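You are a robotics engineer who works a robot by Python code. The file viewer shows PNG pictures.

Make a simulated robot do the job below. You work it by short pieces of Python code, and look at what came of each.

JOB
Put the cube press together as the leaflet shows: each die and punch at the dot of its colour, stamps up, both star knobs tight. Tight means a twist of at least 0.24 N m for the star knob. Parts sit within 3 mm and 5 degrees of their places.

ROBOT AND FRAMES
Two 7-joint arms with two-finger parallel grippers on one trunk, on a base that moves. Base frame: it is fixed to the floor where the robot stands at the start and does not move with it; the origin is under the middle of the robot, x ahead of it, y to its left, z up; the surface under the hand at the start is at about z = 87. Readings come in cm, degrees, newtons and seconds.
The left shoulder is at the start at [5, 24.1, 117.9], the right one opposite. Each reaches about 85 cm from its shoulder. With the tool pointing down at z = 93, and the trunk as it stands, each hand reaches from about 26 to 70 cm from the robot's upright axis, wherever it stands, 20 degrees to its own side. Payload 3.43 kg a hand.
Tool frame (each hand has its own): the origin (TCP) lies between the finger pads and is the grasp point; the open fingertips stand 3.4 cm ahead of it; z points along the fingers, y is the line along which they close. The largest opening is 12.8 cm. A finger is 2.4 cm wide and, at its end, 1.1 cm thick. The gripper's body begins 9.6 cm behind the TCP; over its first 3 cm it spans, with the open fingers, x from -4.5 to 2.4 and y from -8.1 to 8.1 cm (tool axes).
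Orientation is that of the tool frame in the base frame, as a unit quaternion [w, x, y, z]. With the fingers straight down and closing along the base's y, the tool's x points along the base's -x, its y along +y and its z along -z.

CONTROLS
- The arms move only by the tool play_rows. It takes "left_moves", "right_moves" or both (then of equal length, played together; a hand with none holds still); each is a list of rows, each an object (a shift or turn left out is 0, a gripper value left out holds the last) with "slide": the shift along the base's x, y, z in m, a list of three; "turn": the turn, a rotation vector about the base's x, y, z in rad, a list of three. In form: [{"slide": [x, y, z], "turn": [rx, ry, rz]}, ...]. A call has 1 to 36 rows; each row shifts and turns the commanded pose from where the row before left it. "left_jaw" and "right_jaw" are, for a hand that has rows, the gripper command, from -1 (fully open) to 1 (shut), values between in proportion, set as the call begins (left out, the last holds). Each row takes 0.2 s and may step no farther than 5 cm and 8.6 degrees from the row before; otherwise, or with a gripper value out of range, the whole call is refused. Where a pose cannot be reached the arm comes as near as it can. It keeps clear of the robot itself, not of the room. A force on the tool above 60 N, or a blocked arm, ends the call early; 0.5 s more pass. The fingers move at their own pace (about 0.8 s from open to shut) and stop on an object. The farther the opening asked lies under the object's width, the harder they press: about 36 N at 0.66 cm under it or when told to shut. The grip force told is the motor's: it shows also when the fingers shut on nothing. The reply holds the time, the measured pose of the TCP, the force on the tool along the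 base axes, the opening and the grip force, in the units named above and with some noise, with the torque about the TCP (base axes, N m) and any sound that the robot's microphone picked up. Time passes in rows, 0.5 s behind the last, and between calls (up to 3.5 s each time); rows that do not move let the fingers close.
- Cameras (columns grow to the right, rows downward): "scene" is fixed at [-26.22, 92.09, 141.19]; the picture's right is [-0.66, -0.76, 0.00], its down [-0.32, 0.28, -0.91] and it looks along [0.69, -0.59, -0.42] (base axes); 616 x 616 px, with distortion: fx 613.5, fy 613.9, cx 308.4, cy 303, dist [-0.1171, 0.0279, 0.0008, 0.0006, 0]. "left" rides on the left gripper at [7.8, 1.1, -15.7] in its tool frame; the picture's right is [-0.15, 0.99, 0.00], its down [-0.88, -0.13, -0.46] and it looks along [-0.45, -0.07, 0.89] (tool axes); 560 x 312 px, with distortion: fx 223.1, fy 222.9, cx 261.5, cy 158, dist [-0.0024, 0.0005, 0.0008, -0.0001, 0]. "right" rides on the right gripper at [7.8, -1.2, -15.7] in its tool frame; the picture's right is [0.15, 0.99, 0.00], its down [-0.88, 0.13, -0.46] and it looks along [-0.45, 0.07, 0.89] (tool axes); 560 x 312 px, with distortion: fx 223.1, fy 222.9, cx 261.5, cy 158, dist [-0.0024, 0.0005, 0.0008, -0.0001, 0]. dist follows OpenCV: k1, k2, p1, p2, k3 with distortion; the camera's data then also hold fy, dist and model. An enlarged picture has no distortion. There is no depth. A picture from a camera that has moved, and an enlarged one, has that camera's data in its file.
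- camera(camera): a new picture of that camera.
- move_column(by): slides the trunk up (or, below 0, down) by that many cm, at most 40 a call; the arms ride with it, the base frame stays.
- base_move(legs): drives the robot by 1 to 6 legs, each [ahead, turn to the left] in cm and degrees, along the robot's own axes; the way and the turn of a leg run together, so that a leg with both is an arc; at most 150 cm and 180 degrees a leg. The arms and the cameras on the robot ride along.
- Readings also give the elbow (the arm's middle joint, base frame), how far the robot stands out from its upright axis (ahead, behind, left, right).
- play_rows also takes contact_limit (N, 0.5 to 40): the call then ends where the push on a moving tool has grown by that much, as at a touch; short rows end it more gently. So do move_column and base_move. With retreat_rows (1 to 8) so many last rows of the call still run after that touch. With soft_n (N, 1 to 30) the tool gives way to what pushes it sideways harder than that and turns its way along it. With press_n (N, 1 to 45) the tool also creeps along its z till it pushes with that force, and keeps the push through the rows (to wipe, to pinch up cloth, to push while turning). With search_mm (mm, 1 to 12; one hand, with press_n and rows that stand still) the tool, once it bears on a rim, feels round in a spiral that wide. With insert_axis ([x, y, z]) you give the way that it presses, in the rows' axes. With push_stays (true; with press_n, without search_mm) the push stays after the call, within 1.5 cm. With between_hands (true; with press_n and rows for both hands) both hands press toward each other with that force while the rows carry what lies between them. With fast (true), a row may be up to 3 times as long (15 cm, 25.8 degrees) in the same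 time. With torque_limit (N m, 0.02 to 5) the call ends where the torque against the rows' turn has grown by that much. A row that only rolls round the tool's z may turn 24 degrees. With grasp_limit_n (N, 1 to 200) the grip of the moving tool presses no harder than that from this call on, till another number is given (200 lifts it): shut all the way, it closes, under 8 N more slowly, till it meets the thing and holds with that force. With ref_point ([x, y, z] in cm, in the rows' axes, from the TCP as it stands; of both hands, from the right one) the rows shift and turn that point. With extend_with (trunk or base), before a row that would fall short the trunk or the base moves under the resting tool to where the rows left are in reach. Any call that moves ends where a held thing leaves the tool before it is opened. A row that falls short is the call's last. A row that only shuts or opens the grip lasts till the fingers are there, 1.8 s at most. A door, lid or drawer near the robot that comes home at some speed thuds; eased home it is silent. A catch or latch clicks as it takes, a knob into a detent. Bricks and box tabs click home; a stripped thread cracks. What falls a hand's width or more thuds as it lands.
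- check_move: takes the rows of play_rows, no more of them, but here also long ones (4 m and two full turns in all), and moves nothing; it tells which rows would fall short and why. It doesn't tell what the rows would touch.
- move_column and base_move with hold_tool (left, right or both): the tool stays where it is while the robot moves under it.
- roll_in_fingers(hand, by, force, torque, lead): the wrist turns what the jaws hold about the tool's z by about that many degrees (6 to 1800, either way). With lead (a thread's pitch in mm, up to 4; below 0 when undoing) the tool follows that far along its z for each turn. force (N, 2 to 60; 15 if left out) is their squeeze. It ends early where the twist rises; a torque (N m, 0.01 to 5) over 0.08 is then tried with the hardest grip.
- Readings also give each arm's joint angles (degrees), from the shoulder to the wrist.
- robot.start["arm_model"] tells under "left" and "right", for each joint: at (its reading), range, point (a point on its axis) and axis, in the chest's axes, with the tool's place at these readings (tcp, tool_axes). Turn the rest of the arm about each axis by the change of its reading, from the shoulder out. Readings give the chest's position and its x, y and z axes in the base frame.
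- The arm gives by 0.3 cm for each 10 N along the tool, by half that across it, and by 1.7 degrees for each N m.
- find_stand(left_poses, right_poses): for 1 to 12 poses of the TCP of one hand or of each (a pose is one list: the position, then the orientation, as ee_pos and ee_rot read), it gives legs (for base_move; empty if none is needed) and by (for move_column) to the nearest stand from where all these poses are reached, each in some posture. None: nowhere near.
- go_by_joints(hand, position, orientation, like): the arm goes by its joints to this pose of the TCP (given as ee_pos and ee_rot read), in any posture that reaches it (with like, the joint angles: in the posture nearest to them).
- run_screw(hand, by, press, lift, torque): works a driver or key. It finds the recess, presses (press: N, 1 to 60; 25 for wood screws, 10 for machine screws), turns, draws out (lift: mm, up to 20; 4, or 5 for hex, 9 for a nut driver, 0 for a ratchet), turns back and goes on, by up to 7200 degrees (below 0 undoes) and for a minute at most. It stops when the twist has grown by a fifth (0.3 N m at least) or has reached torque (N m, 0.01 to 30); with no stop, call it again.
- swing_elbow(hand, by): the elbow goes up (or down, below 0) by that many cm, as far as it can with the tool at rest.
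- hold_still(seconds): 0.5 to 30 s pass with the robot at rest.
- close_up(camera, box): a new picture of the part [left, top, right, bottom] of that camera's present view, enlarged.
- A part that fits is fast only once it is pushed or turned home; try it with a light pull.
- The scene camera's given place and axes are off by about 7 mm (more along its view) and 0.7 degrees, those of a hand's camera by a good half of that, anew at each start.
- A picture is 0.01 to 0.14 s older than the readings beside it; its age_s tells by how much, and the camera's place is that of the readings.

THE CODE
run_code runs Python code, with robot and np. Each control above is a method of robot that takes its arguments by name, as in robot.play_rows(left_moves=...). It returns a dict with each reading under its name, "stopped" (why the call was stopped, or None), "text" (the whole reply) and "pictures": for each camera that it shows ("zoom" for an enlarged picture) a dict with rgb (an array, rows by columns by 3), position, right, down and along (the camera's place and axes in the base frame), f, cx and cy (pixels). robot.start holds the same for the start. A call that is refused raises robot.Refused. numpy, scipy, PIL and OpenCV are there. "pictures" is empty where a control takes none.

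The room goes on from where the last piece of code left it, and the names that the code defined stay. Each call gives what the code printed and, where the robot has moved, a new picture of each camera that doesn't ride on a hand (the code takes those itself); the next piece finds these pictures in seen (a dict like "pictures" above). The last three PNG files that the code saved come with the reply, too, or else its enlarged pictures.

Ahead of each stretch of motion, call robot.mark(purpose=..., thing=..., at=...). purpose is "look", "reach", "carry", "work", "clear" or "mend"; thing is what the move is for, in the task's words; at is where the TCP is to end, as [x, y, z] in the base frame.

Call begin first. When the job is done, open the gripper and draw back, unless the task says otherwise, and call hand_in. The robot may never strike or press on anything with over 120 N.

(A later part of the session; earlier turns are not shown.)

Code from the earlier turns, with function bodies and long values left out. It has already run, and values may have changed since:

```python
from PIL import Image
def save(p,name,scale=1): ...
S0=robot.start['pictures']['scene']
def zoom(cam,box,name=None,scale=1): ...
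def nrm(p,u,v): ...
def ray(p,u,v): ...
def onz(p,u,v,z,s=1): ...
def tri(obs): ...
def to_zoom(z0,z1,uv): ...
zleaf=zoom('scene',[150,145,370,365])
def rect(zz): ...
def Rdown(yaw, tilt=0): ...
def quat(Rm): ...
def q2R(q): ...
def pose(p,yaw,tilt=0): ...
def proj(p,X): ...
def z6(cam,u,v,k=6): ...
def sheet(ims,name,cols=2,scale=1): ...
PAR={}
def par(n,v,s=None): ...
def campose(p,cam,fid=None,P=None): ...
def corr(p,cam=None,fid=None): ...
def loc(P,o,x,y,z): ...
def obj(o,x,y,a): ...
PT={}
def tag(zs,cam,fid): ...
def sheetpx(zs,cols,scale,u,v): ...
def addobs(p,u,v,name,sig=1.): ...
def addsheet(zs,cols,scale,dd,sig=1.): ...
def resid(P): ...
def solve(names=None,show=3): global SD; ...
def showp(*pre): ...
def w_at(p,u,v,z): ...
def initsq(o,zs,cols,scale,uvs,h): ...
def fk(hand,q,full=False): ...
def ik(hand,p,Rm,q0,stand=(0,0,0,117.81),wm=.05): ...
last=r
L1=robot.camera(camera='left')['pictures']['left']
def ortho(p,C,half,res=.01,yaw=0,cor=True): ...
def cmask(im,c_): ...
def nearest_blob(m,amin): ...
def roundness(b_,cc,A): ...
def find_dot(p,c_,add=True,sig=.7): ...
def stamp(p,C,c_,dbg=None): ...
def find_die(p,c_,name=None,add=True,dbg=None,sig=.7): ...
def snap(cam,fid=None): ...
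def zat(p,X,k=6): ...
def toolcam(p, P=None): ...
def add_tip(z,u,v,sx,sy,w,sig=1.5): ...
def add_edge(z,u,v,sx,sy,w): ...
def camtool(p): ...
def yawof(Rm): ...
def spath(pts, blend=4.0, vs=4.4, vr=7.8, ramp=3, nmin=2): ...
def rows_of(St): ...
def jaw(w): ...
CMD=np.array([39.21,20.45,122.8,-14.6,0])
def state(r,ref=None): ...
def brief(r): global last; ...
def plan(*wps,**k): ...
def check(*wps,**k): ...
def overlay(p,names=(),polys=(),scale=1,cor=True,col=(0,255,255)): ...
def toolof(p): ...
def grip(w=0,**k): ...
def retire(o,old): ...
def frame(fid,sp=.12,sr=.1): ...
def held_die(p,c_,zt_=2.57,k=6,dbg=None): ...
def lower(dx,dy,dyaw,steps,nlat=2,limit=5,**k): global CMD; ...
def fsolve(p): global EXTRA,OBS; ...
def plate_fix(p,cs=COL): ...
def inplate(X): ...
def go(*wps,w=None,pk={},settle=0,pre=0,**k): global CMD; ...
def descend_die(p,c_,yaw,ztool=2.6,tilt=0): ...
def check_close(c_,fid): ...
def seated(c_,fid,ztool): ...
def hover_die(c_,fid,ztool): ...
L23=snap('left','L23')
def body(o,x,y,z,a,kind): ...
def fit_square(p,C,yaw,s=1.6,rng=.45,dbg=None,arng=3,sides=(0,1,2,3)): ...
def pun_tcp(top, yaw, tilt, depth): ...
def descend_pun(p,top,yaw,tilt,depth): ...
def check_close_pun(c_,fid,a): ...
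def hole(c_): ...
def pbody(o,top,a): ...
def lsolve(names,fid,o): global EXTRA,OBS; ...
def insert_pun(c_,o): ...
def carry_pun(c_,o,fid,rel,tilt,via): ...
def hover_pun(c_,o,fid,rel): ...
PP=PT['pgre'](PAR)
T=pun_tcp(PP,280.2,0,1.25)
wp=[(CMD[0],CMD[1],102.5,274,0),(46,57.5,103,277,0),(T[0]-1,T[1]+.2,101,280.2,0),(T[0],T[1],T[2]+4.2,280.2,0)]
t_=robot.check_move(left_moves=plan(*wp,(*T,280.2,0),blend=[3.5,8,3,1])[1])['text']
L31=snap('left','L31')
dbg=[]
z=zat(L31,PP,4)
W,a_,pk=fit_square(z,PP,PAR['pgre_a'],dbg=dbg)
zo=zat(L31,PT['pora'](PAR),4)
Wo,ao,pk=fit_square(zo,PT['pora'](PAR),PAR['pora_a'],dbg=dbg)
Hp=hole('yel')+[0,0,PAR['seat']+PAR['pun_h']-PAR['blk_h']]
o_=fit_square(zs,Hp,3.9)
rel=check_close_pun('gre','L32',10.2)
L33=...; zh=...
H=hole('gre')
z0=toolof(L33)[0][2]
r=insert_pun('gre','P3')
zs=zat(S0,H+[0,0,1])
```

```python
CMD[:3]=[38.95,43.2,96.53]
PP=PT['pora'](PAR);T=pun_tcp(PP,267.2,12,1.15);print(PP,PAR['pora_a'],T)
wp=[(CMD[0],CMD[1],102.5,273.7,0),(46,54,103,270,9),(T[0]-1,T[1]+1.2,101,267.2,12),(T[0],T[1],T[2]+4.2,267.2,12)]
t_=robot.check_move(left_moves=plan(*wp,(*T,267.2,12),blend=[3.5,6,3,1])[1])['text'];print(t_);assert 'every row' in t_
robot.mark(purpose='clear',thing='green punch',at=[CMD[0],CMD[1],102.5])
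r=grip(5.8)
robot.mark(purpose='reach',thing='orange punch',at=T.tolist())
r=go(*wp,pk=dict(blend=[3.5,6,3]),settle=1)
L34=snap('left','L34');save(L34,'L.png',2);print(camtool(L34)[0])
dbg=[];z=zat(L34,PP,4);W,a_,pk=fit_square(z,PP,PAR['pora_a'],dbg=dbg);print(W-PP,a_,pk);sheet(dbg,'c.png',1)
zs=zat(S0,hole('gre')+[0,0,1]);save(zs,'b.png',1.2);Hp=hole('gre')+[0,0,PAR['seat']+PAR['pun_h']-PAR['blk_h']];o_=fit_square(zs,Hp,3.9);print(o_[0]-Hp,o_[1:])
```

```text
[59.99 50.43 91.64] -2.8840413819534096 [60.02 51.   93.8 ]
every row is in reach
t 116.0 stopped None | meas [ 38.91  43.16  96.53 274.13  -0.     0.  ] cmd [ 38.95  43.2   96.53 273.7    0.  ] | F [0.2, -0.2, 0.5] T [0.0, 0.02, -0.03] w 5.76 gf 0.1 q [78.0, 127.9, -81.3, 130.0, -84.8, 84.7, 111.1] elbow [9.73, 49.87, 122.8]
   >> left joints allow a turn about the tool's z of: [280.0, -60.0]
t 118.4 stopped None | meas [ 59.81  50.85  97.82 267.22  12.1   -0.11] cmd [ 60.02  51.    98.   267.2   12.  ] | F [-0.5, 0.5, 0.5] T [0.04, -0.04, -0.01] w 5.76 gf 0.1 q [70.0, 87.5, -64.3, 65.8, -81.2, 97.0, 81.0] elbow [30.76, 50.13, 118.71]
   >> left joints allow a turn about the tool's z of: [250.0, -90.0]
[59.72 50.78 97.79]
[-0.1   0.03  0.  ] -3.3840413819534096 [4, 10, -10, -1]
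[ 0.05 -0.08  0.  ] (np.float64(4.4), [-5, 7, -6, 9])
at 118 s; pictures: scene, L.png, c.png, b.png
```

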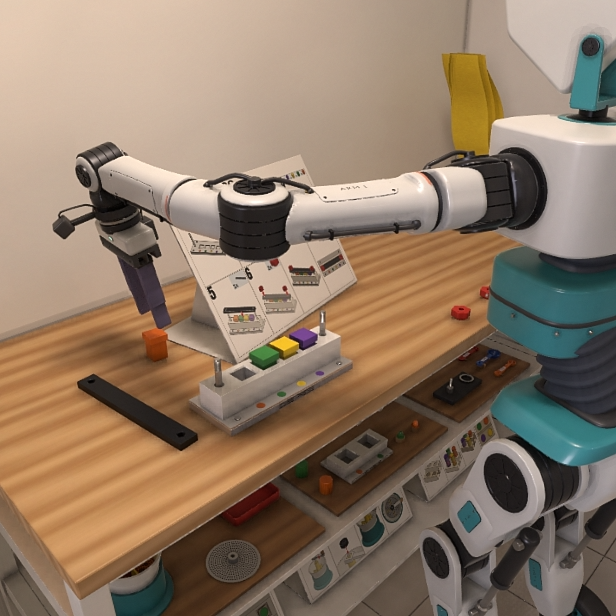

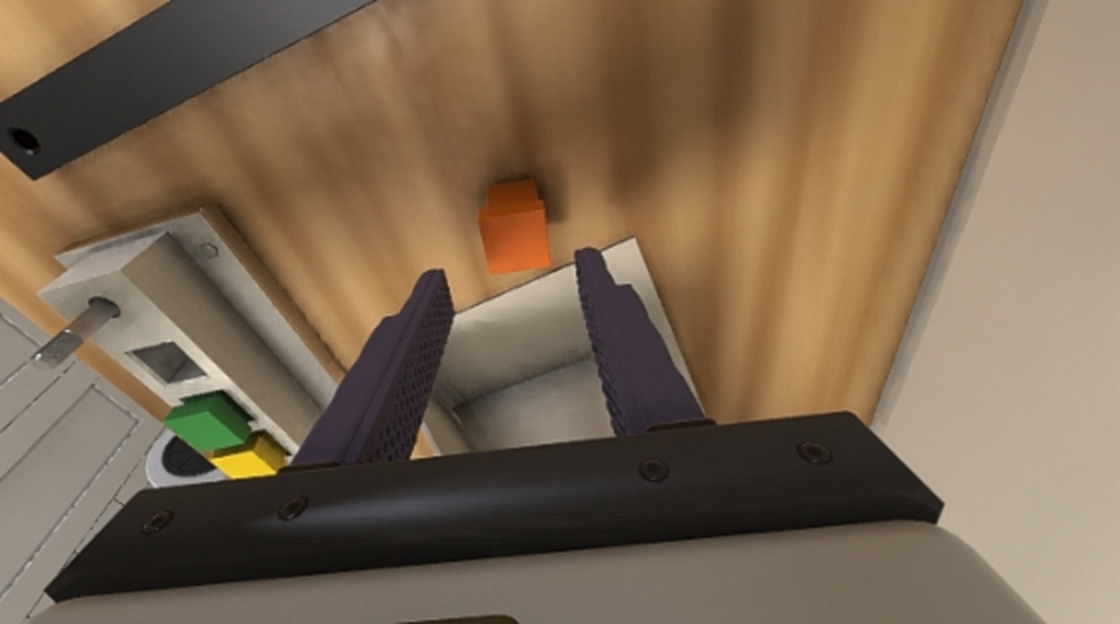

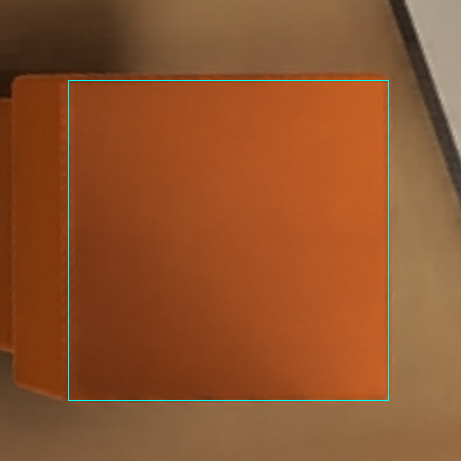

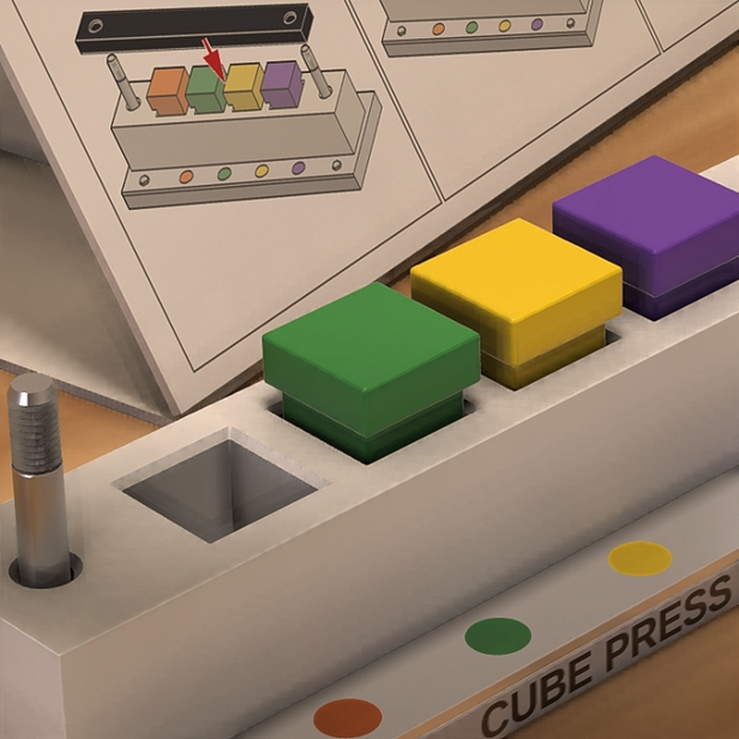

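```python
addobs(z,*proj(corr(z),W)[0],'pora',1.5)
for n,uv in (('bar--',(34,180)),('pl++',(200,209)),('B++',(208,251))): addobs(L34,(uv[0]+.5)/2-.5,(uv[1]+.5)/2-.5,n,.5)
fsolve(L34)
r=descend_pun(L34,PT['pora'](PAR),267.0,12,1.15);rel=check_close_pun('ora','L35',-3)
if rel is not None and 3<last['left_gripper_width']<3.3:
    L36,zh,zs=carry_pun('ora','P4','L36',rel,12,[(CMD[0]-1,CMD[1]+1.5,104.5,268,12)])
```

```text
rms 0.896864899951505
L34_tx=0.08(0.05), L34_rx=-0.00(0.09), L34_ty=-0.01(0.05), L34_ry=0.02(0.09), L34_tz=0.06(0.06), L34_rz=0.05(0.09)
shift [ 0.21  0.23 -4.04] -0.13884191922397804
t 119.7 stopped None | meas [ 60.15  51.27  93.77 267.22  12.1   -0.11] cmd [ 60.23  51.23  93.96 267.06  12.  ] | F [0.8, -0.4, 0.4] T [0.01, -0.03, -0.02] w 5.76 gf 0.1 q [65.4, 86.8, -67.0, 64.2, -78.7, 90.4, 78.7] elbow [30.93, 49.7, 117.89]
   >> left joints allow a turn about the tool's z of: [250.0, -90.0]
[-0.11 -0.08  0.  ] -3.0 [3, 12, -6, 5] top in tool [-0.33 -0.09  2.34]
colour share 1.0
t 120.7 stopped None | meas [ 60.17  51.23  93.79 267.23  12.1    0.05] cmd [ 60.23  51.23  93.96 267.06  12.  ] | F [0.1, -0.1, -0.6] T [0.01, -0.02, -0.01] w 3.19 gf 35.8 q [65.4, 86.8, -67.0, 64.3, -78.7, 90.4, 78.7] elbow [31.02, 49.93, 117.99]
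   >> left joints allow a turn about the tool's z of: [250.0, -90.0]
t 123.3 stopped None | meas [ 38.55  47.8  100.07 273.73  11.93  -0.15] cmd [ 38.58  48.08 100.05 273.9   12.  ] | F [-0.1, 0.5, -1.2] T [0.02, 0.0, -0.01] w 3.19 gf 35.8 q [80.7, 130.3, -79.2, 113.1, -71.2, 90.8, 92.0] elbow [8.23, 49.68, 122.48]
   >> left joints allow a turn about the tool's z of: [260.0, -120.0]
top [38.62 46.98 97.78] hole [38.64 47.27 92.39] tool [ 38.58  47.78 100.01] -86.1849610477204
at 123 s; pictures: scene, c.png, a.png, b.png
```

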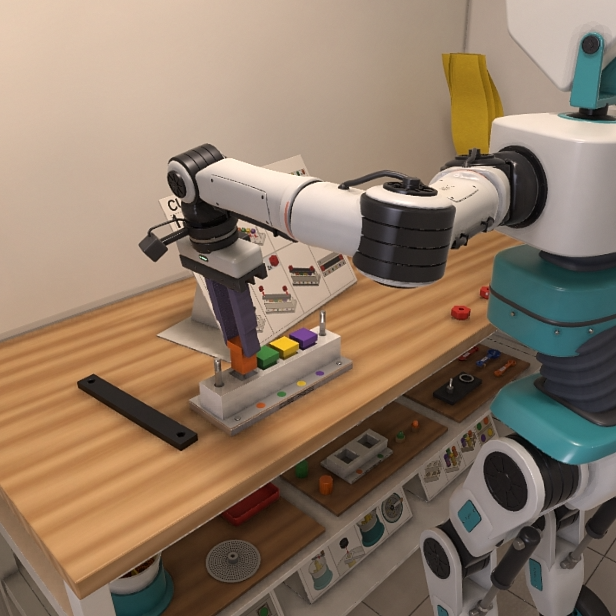

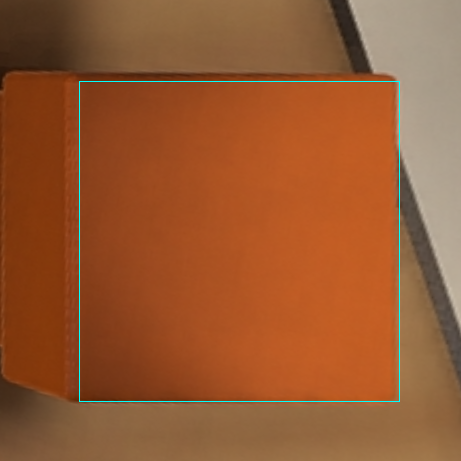

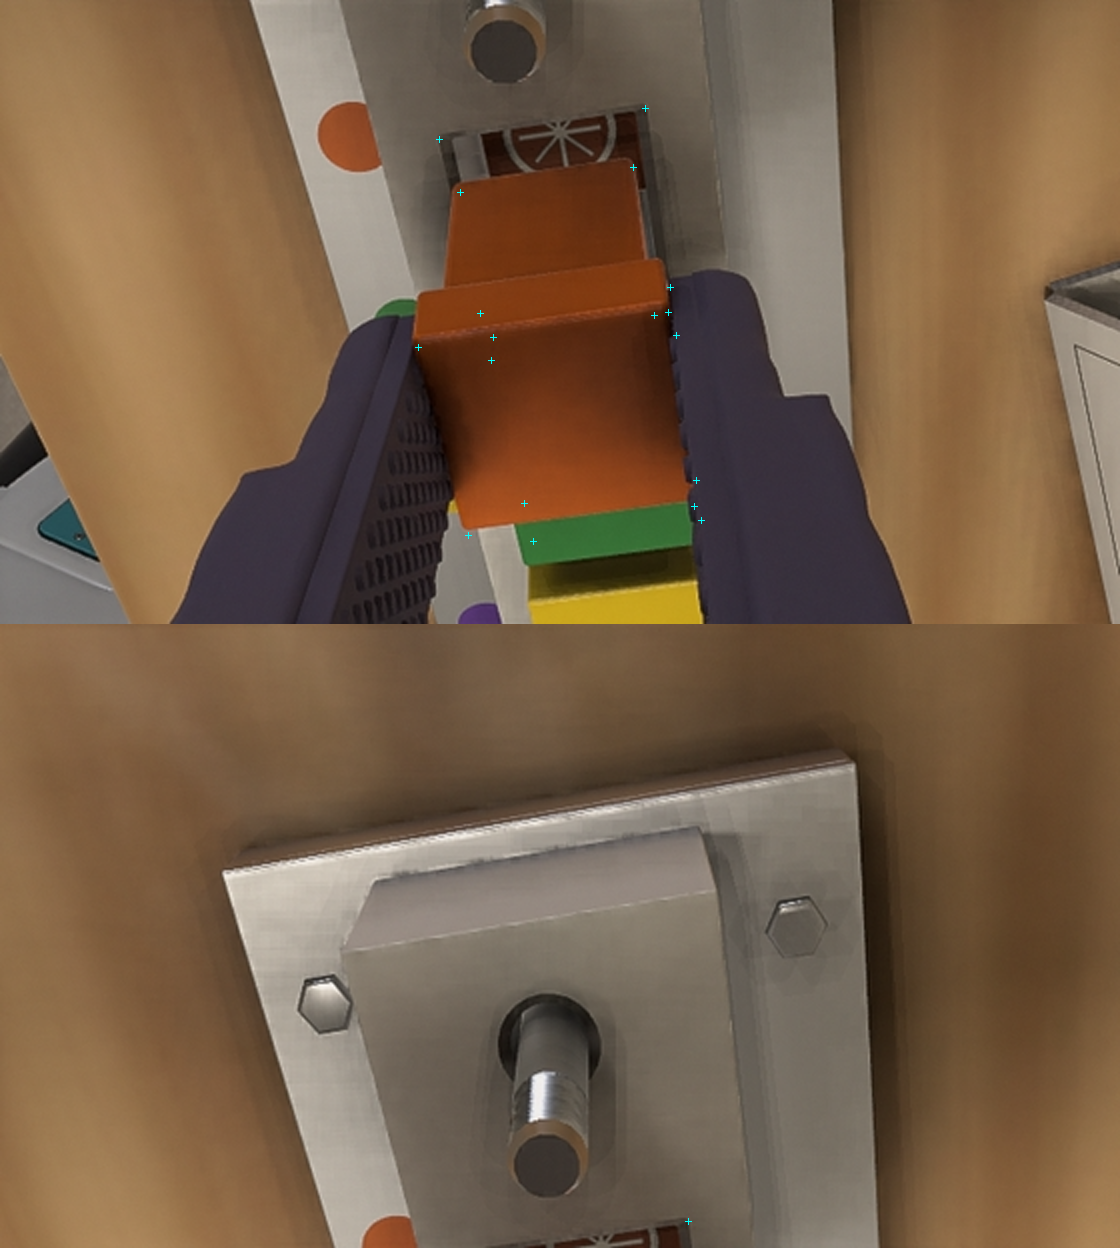

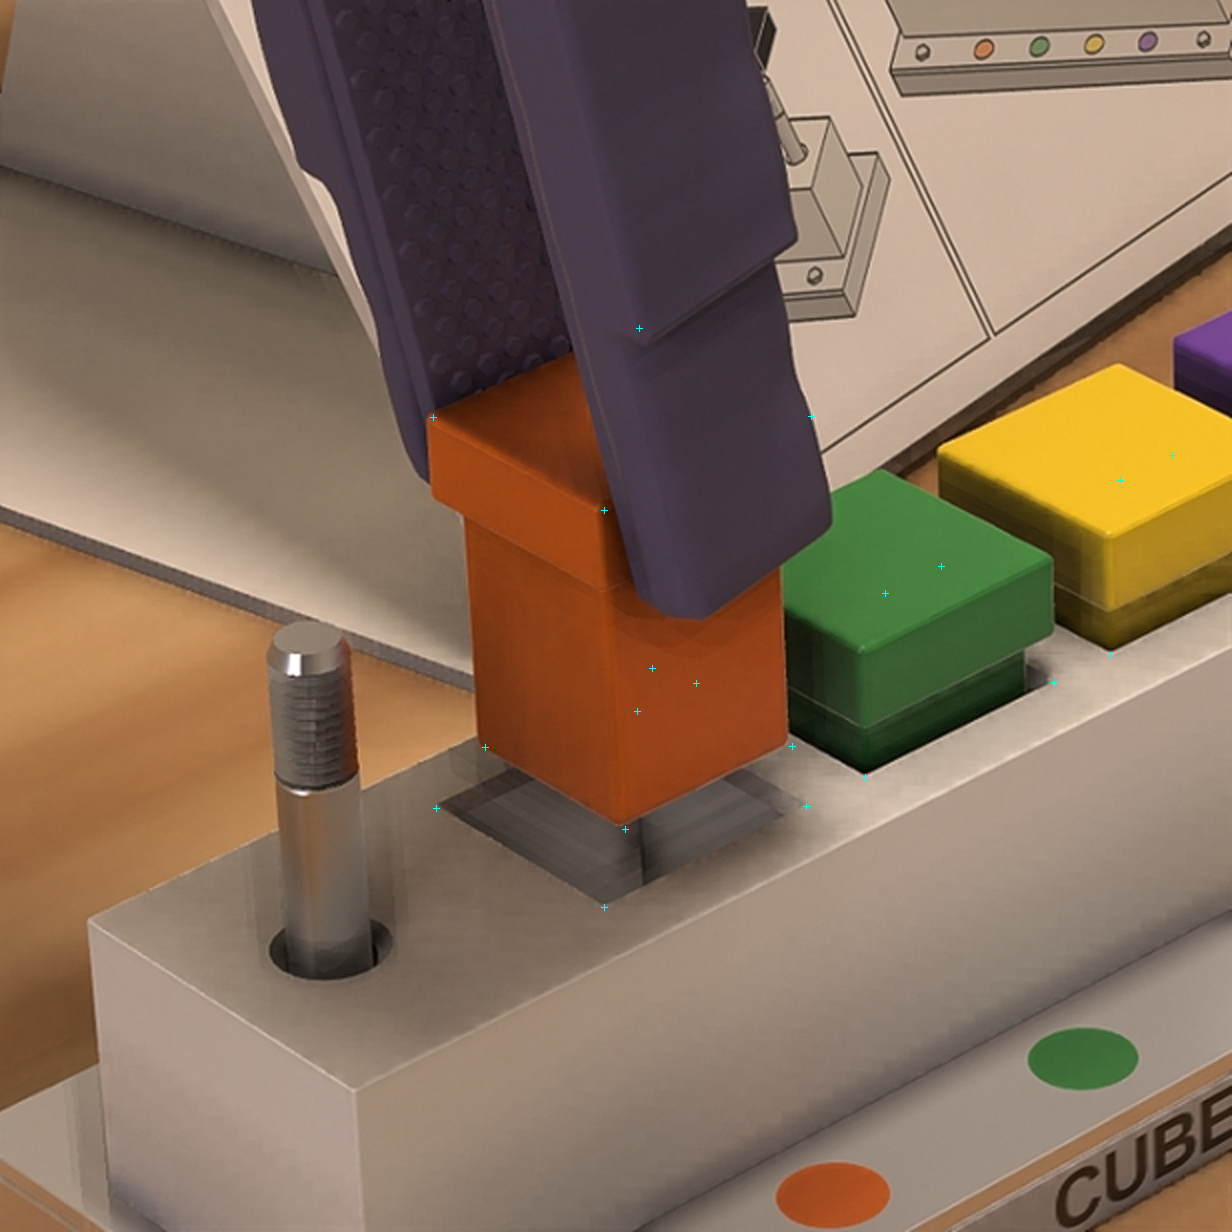

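```python
addsheet(zh,1,2,[('P4-+',(413,339)),('P4++',(669,304)),('P4--',(464,529)),('P4b-+',(456,183)),('P4b++',(632,157)),('K2q3+-',(645,104)),('sora',(560,131)),('post+',(503,49)),('B-+',(325,1005)),('B++',(796,929)),('pl-+',(222,873)),('pl++',(856,762)),('K2++',(341,951)),('K2+-',(715,890))])
addsheet([zs],1,2,[('P4++',(426,418)),('P4-+',(600,511)),('P4b++',(479,746)),('P4b-+',(619,827)),('P4b--',(788,744))])
lsolve([],'L36','P4')
H=hole('ora');print('bottom',inplate(PT['P4b'](PAR)-H),'top',inplate(PT['P4'](PAR)-H))
z0=toolof(L36)[0][2]
r=insert_pun('ora','P4');print('dropped',z0-r['left_ee_pos'][2])
zs=zat(S0,H+[0,0,1]);save(zs,'b.png',1.5)
```

```text
rms 0.6274347459003611
L36_tx=-0.01(0.04), L36_rx=-0.03(0.09), L36_ty=-0.08(0.04), L36_ry=0.02(0.08), L36_tz=-0.05(0.04), L36_rz=-0.01(0.08)
P4_x=38.59(0.02), P4_y=47.08(0.02), P4_z=97.85(0.02), P4_a=3.96(0.31), P4_p=-0.06(0.23), P4_r=-0.11(0.21)
bottom [-0.05 -0.19  0.82] top [-0.06 -0.19  5.45]
shift [0.04 0.19] gap 0.8186564743103304 drop 3.6475906612480884
t 127.2 stopped stopped in row 17 (left hand): the force on the tool changed by as much as was asked; the commanded pose now lies on the row's line, as far along as the tool got | meas [ 38.47  48.1   96.42 273.75  11.94   0.02] cmd [ 38.62  48.28  96.05 273.89  12.  ] | F [0.2, -1.6, 0.8] T [-0.09, -0.06, 0.02] w 3.19 gf 35.9 q [80.3, 130.1, -85.3, 112.9, -73.4, 85.0, 90.3] elbow [8.35, 49.68, 121.97]
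   >> left joints allow a turn about the tool's z of: [260.0, -140.0] | stopped in row 17 (left hand): the force on the tool changed by as much as was asked; the commanded pose now lies on the row's line, as far along as the tool got
dropped 3.5478577834282987
at 127 s; pictures: scene, b.png
```

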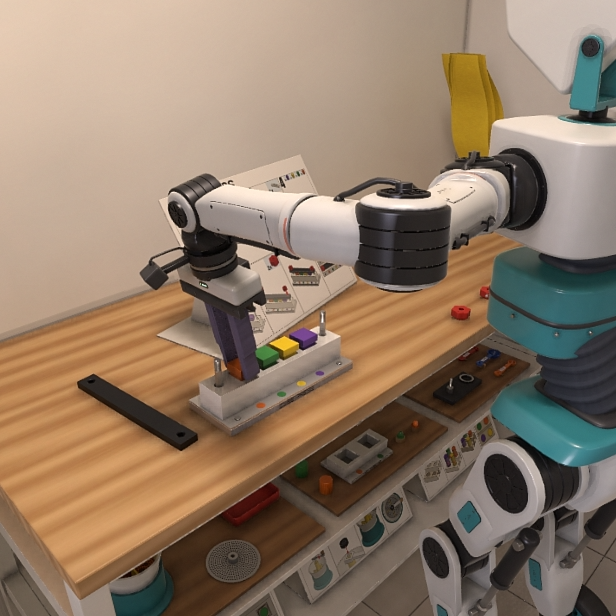

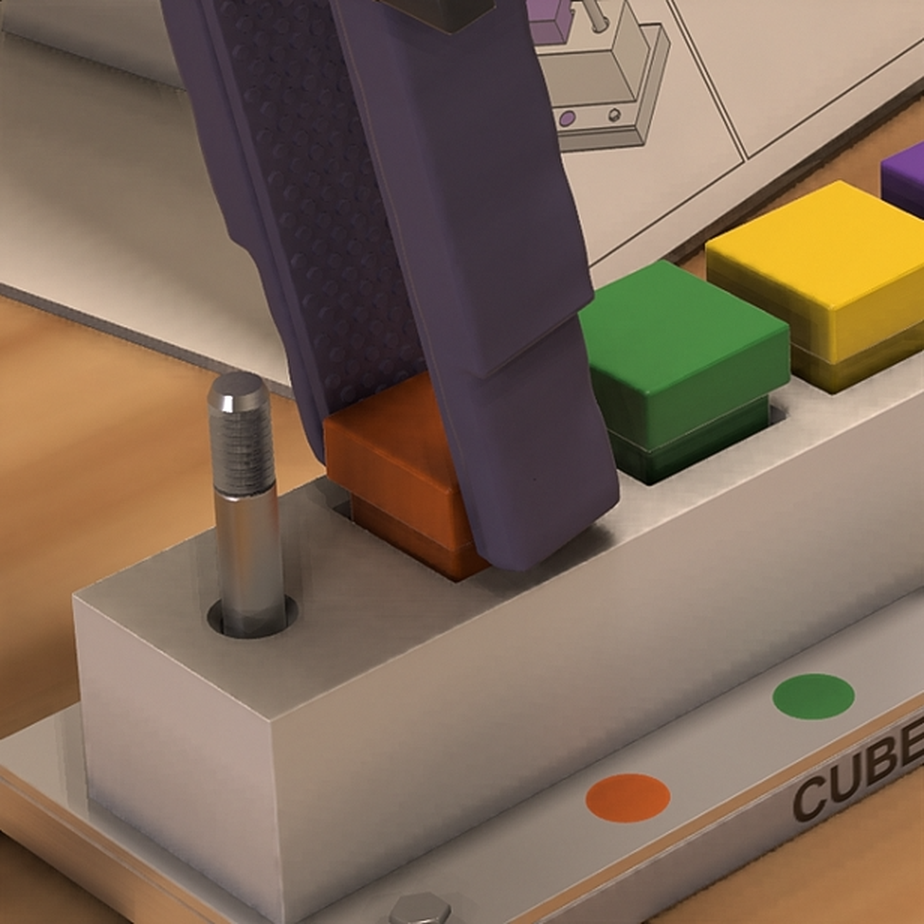

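```python
CMD[:3]=[38.58,48.22,96.42]
B=loc(PAR,'bar',0,0,PAR['bar_h']);print(B,PAR['bar_a'],PAR['bar_h'],PAR['bar_w'],PAR['bar_l'])
wp=[(CMD[0],CMD[1],102.5,273.9,10),(B[0]-.7,B[1]-1,102,198,0),(B[0],B[1],95.3,180+PAR['bar_a'],0)]
t_=robot.check_move(left_moves=plan(*wp,(B[0],B[1],90.6,190.4,0),blend=[3,4,1])[1])['text'];print(t_);assert 'every row' in t_
robot.mark(purpose='clear',thing='orange punch',at=[CMD[0],CMD[1],102.5])
r=grip(5.8)
robot.mark(purpose='reach',thing='black bar',at=[B[0],B[1],90.7])
r=go(*wp,pk=dict(blend=[3,4]),settle=1)
L37=snap('left','L37');print(camtool(L37)[0])
Image.fromarray(overlay(L37,[n for n in PT if n[:3]=='bar'],scale=2)).save('L.png')
ZB=[zat(L37,PT['barh+'](PAR),5),zat(L37,PT['barh-'](PAR),5)];sheet([overlay(z_,[n for n in PT if n[:3]=='bar'],scale=1.6) for z_ in ZB],'a.png',2)
zs=zat(S0,loc(PAR,'pl',0,0,5),3.4);save(zs,'b.png',1.6)
zq=zat(S0,hole('ora')+[0,0,1]);Hp=hole('ora')+[0,0,PAR['seat']+PAR['pun_h']-PAR['blk_h']];o_=fit_square(zq,Hp,3.9);print(o_[0]-Hp,o_[1:])
```

```text
[47.63 61.33 88.15] 10.394495923538537 1.1491960154573078 1.589909632989337 12.466947115187653
every row is in reach
t 128.3 stopped None | meas [ 38.51  48.29  96.28 273.75  11.94   0.02] cmd [ 38.58  48.22  96.42 273.89  12.  ] | F [-0.9, 0.8, 0.4] T [0.0, 0.02, -0.02] w 5.79 gf 0.1 q [80.3, 130.1, -85.4, 112.8, -73.4, 84.9, 90.2] elbow [8.35, 49.68, 121.97]
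   >> left joints allow a turn about the tool's z of: [260.0, -140.0]
t 131.5 stopped None | meas [ 47.7   61.33  95.18 190.67   0.21  -0.25] cmd [ 47.63  61.33  95.3  190.39   0.  ] | F [0.2, 0.1, 1.0] T [0.02, -0.01, -0.01] w 5.79 gf 0.1 q [74.4, 109.8, -81.0, 80.6, -84.0, 85.4, -3.9] elbow [19.39, 51.94, 121.0]
   >> left joints allow a turn about the tool's z of: [160.0, -170.0]
[47.75 61.26 95.17]
[-0.04  0.07  0.  ] (np.float64(4.4), [3, 3, -11, -6])
at 131 s; pictures: scene, L.png, a.png, b.png
```

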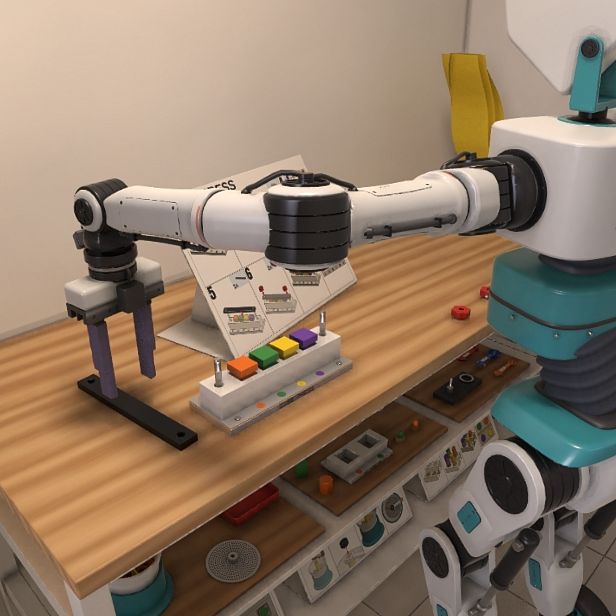

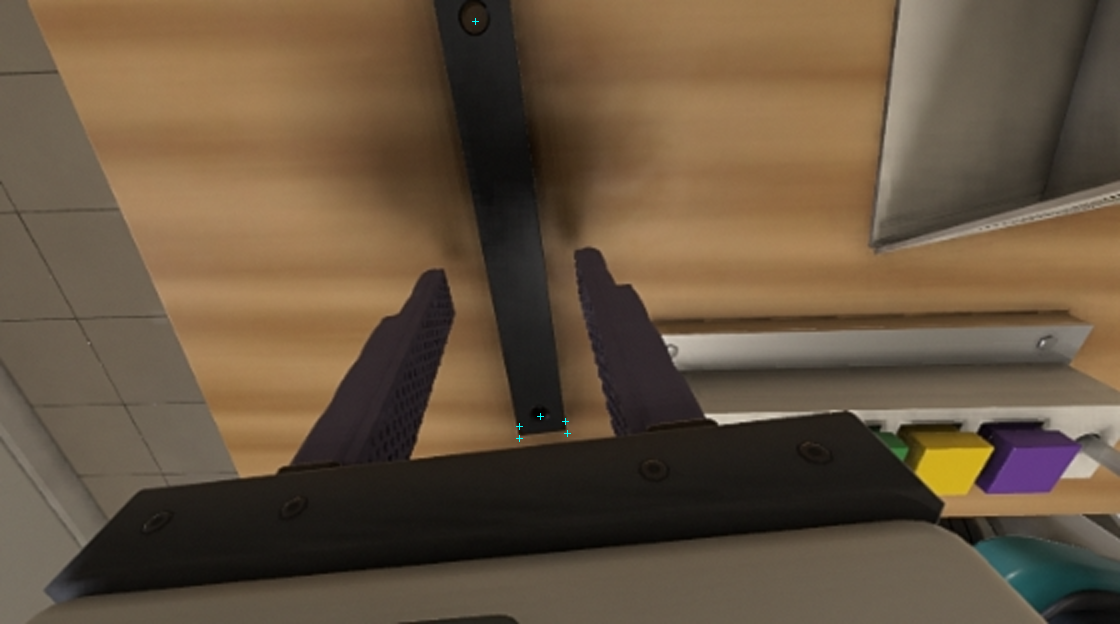

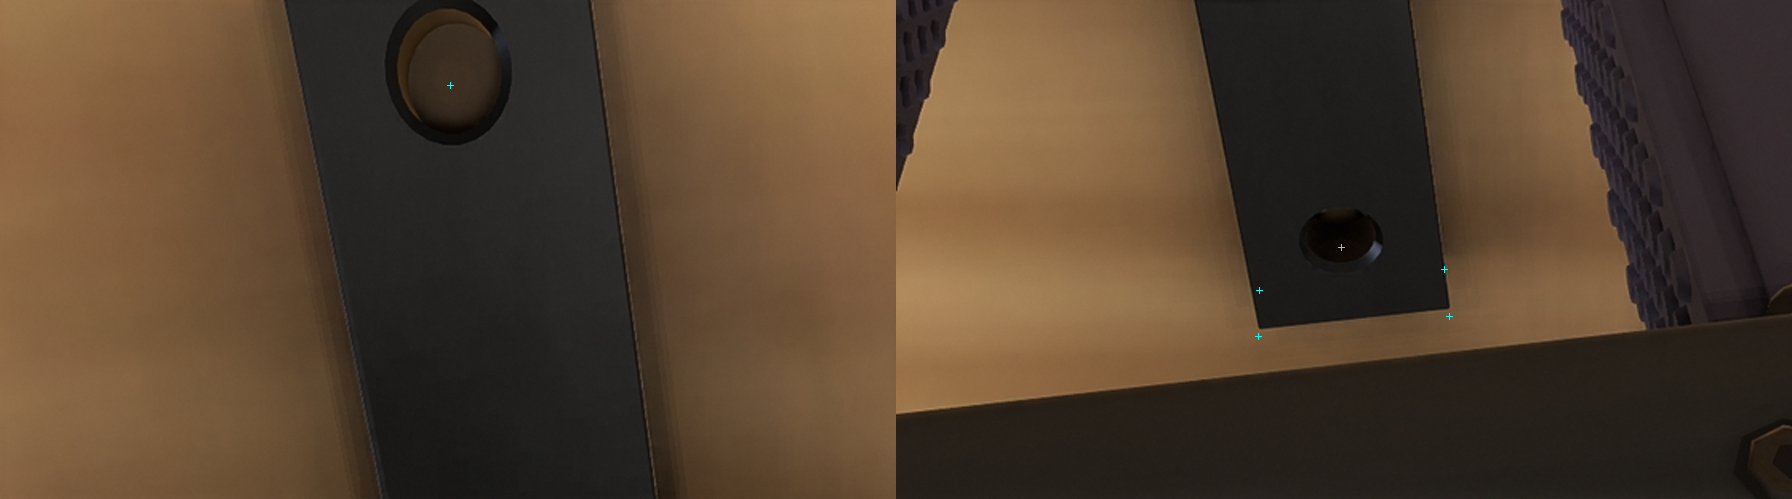

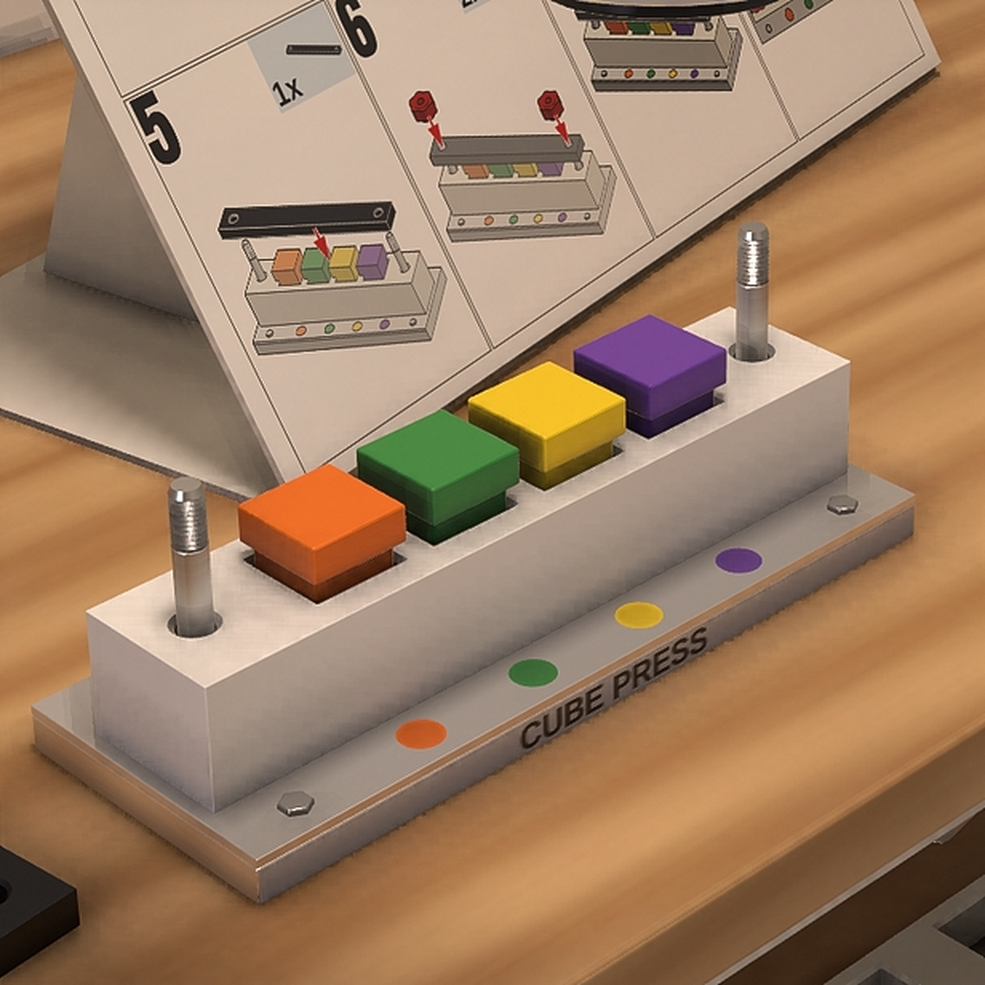

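```python
addsheet(ZB,2,1.6,[('barh+',(448,71)),('barh-',(1341,239)),('bar-+',(1259,329)),('bar--',(1450,308))])
addobs(L37,(1045+.5)/2-.5,(343+.5)/2-.5,'B+-',.5)
fsolve(L37)
tp,Rt=toolof(L37);dl=np.array([B[0],B[1],PAR['zt']+3.39+.28])-tp;dy=(180+PAR['bar_a']-yawof(Rt)+180)%360-180;print(dl,dy)
r=go((*(CMD[:3]+[dl[0],dl[1],dl[2]*.45]),CMD[3]+dy),(*(CMD[:3]+dl),CMD[3]+dy),pk=dict(vs=1.8,ramp=2,blend=1.2))
L38=snap('left','L38');print(camtool(L38)[0])
Image.fromarray(overlay(L38,[n for n in PT if n[:3]=='bar'],scale=2)).save('L.png')
zs=zat(S0,B);save(zs,'b.png',1.2)
```

```text
rms 0.49764645357387105
L37_tx=-0.11(0.04), L37_rx=-0.13(0.09), L37_ty=0.03(0.04), L37_ry=0.02(0.09), L37_tz=0.04(0.04), L37_rz=-0.04(0.05)
[ 0.    0.07 -4.55] -0.16647042332067485
t 132.8 stopped None | meas [ 47.61  61.37  90.61 190.33  -0.02  -0.23] cmd [ 47.63  61.4   90.75 190.23   0.  ] | F [0.4, -0.5, 0.4] T [0.03, -0.04, 0.02] w 5.79 gf 0.1 q [77.3, 108.6, -91.4, 79.9, -83.8, 77.7, -4.5] elbow [19.81, 51.85, 120.7]
   >> left joints allow a turn about the tool's z of: [160.0, -170.0]
[47.55 61.27 90.53]
at 133 s; pictures: scene, L.png, b.png
```

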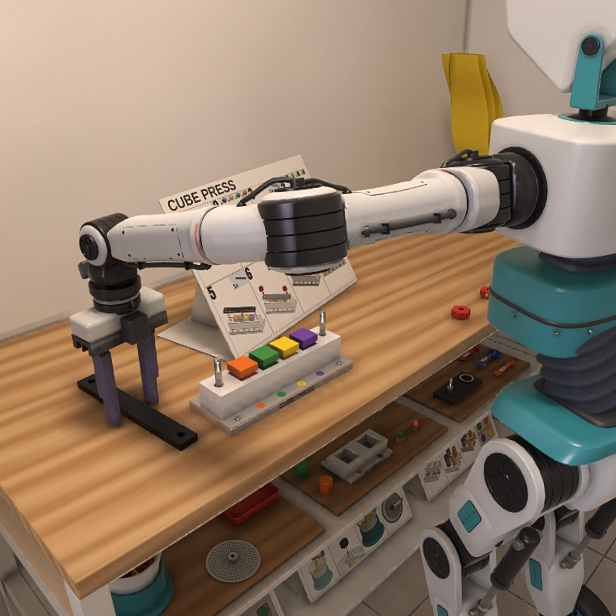

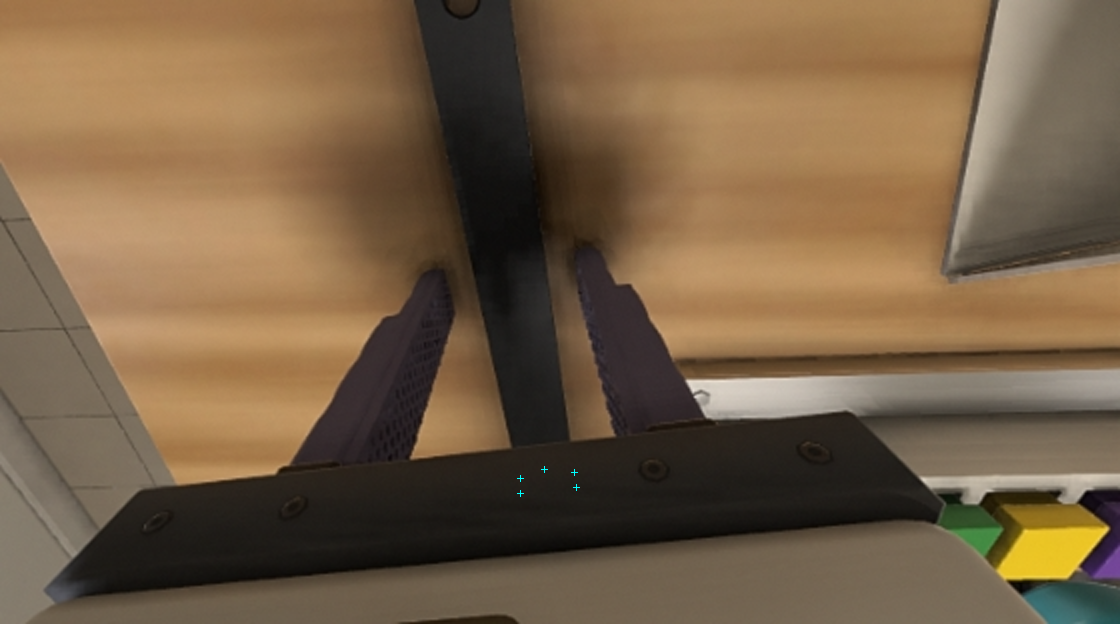

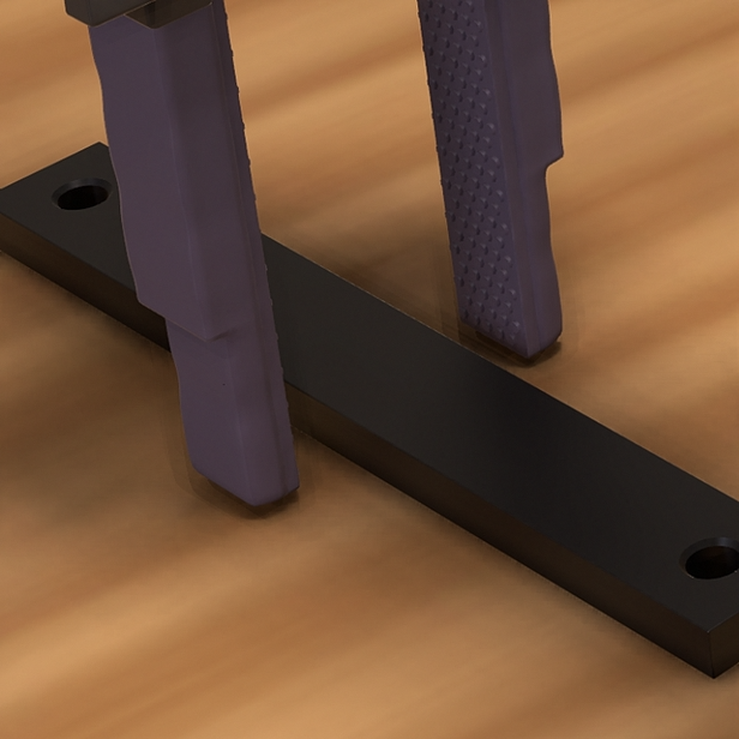

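```python
r=grip()
assert 3.0<r['left_gripper_width']<3.35
C=loc(PAR,'pl',0,0,0)
robot.mark(purpose='carry',thing='black bar',at=[C[0],C[1],97.9])
wp=[(CMD[0],CMD[1],103,193),(C[0],C[1]+.05,103.5,273.9),(C[0],C[1]+.05,101.2,273.9)]
check(*wp,blend=[4,2],vs=3.5,vr=7)
r=go(*wp,pk=dict(blend=[4,2],vs=3.5,vr=7),settle=2);print(r.get('left_mean force'))
L39=snap('left','L39');save(L39,'L.png',2);tp,Rt=toolof(L39);print(tp,yawof(Rt))
body('R1b',tp[0],tp[1],tp[2]-2.5,yawof(Rt)+180,'bar');PAR['R1b_a']%=360
nm=[n for n in PT if n[:3]=='R1b']
ZS2=[zat(S0,PT['post+'](PAR)+[0,0,1]),zat(S0,PT['post-'](PAR)+[0,0,1])]
gam=lambda im:(255*(im/255.)**.6).astype(np.uint8)
sheet([gam(overlay(z_,nm,scale=1.5)) for z_ in ZS2],'b.png',2)
ZH=[zat(L39,PT['R1bh+'](PAR),4),zat(L39,PT['B++'](PAR),4),zat(L39,PT['B+-'](PAR),4),zat(L39,PT['dot_gre'](PAR),4)]
sheet([gam(overlay(z_,nm+['B++','B-+','B+-','K2+-','K2++'],scale=1.6)) for z_ in ZH],'a.png',2)
```

```text
t 133.6 stopped None | meas [ 47.6   61.36  90.62 190.33  -0.02  -0.23] cmd [ 47.63  61.4   90.75 190.23   0.  ] | F [-0.1, -0.2, -0.4] T [-0.04, -0.02, -0.01] w 3.14 gf 36.0 q [77.3, 108.6, -91.4, 79.9, -83.7, 77.7, -4.6] elbow [19.81, 51.85, 120.7]
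   >> left joints allow a turn about the tool's z of: [160.0, -170.0]
17 rows: every row is in reach
t 137.6 stopped None | meas [ 39.01  41.04 101.04 273.97  -0.17  -0.16] cmd [ 39.08  41.04 101.2  273.9    0.  ] | F [-0.2, 0.4, -2.8] T [-0.01, 0.0, -0.03] w 3.14 gf 35.4 q [77.5, 126.5, -69.8, 132.1, -77.8, 92.7, 115.7] elbow [10.21, 50.1, 122.94]
   >> left joints allow a turn about the tool's z of: [290.0, -60.0]
[-0.2, -0.12, -2.83]
[ 39.08  41.08 101.03] -86.08445891803744
at 138 s; pictures: scene, L.png, b.png, a.png
```

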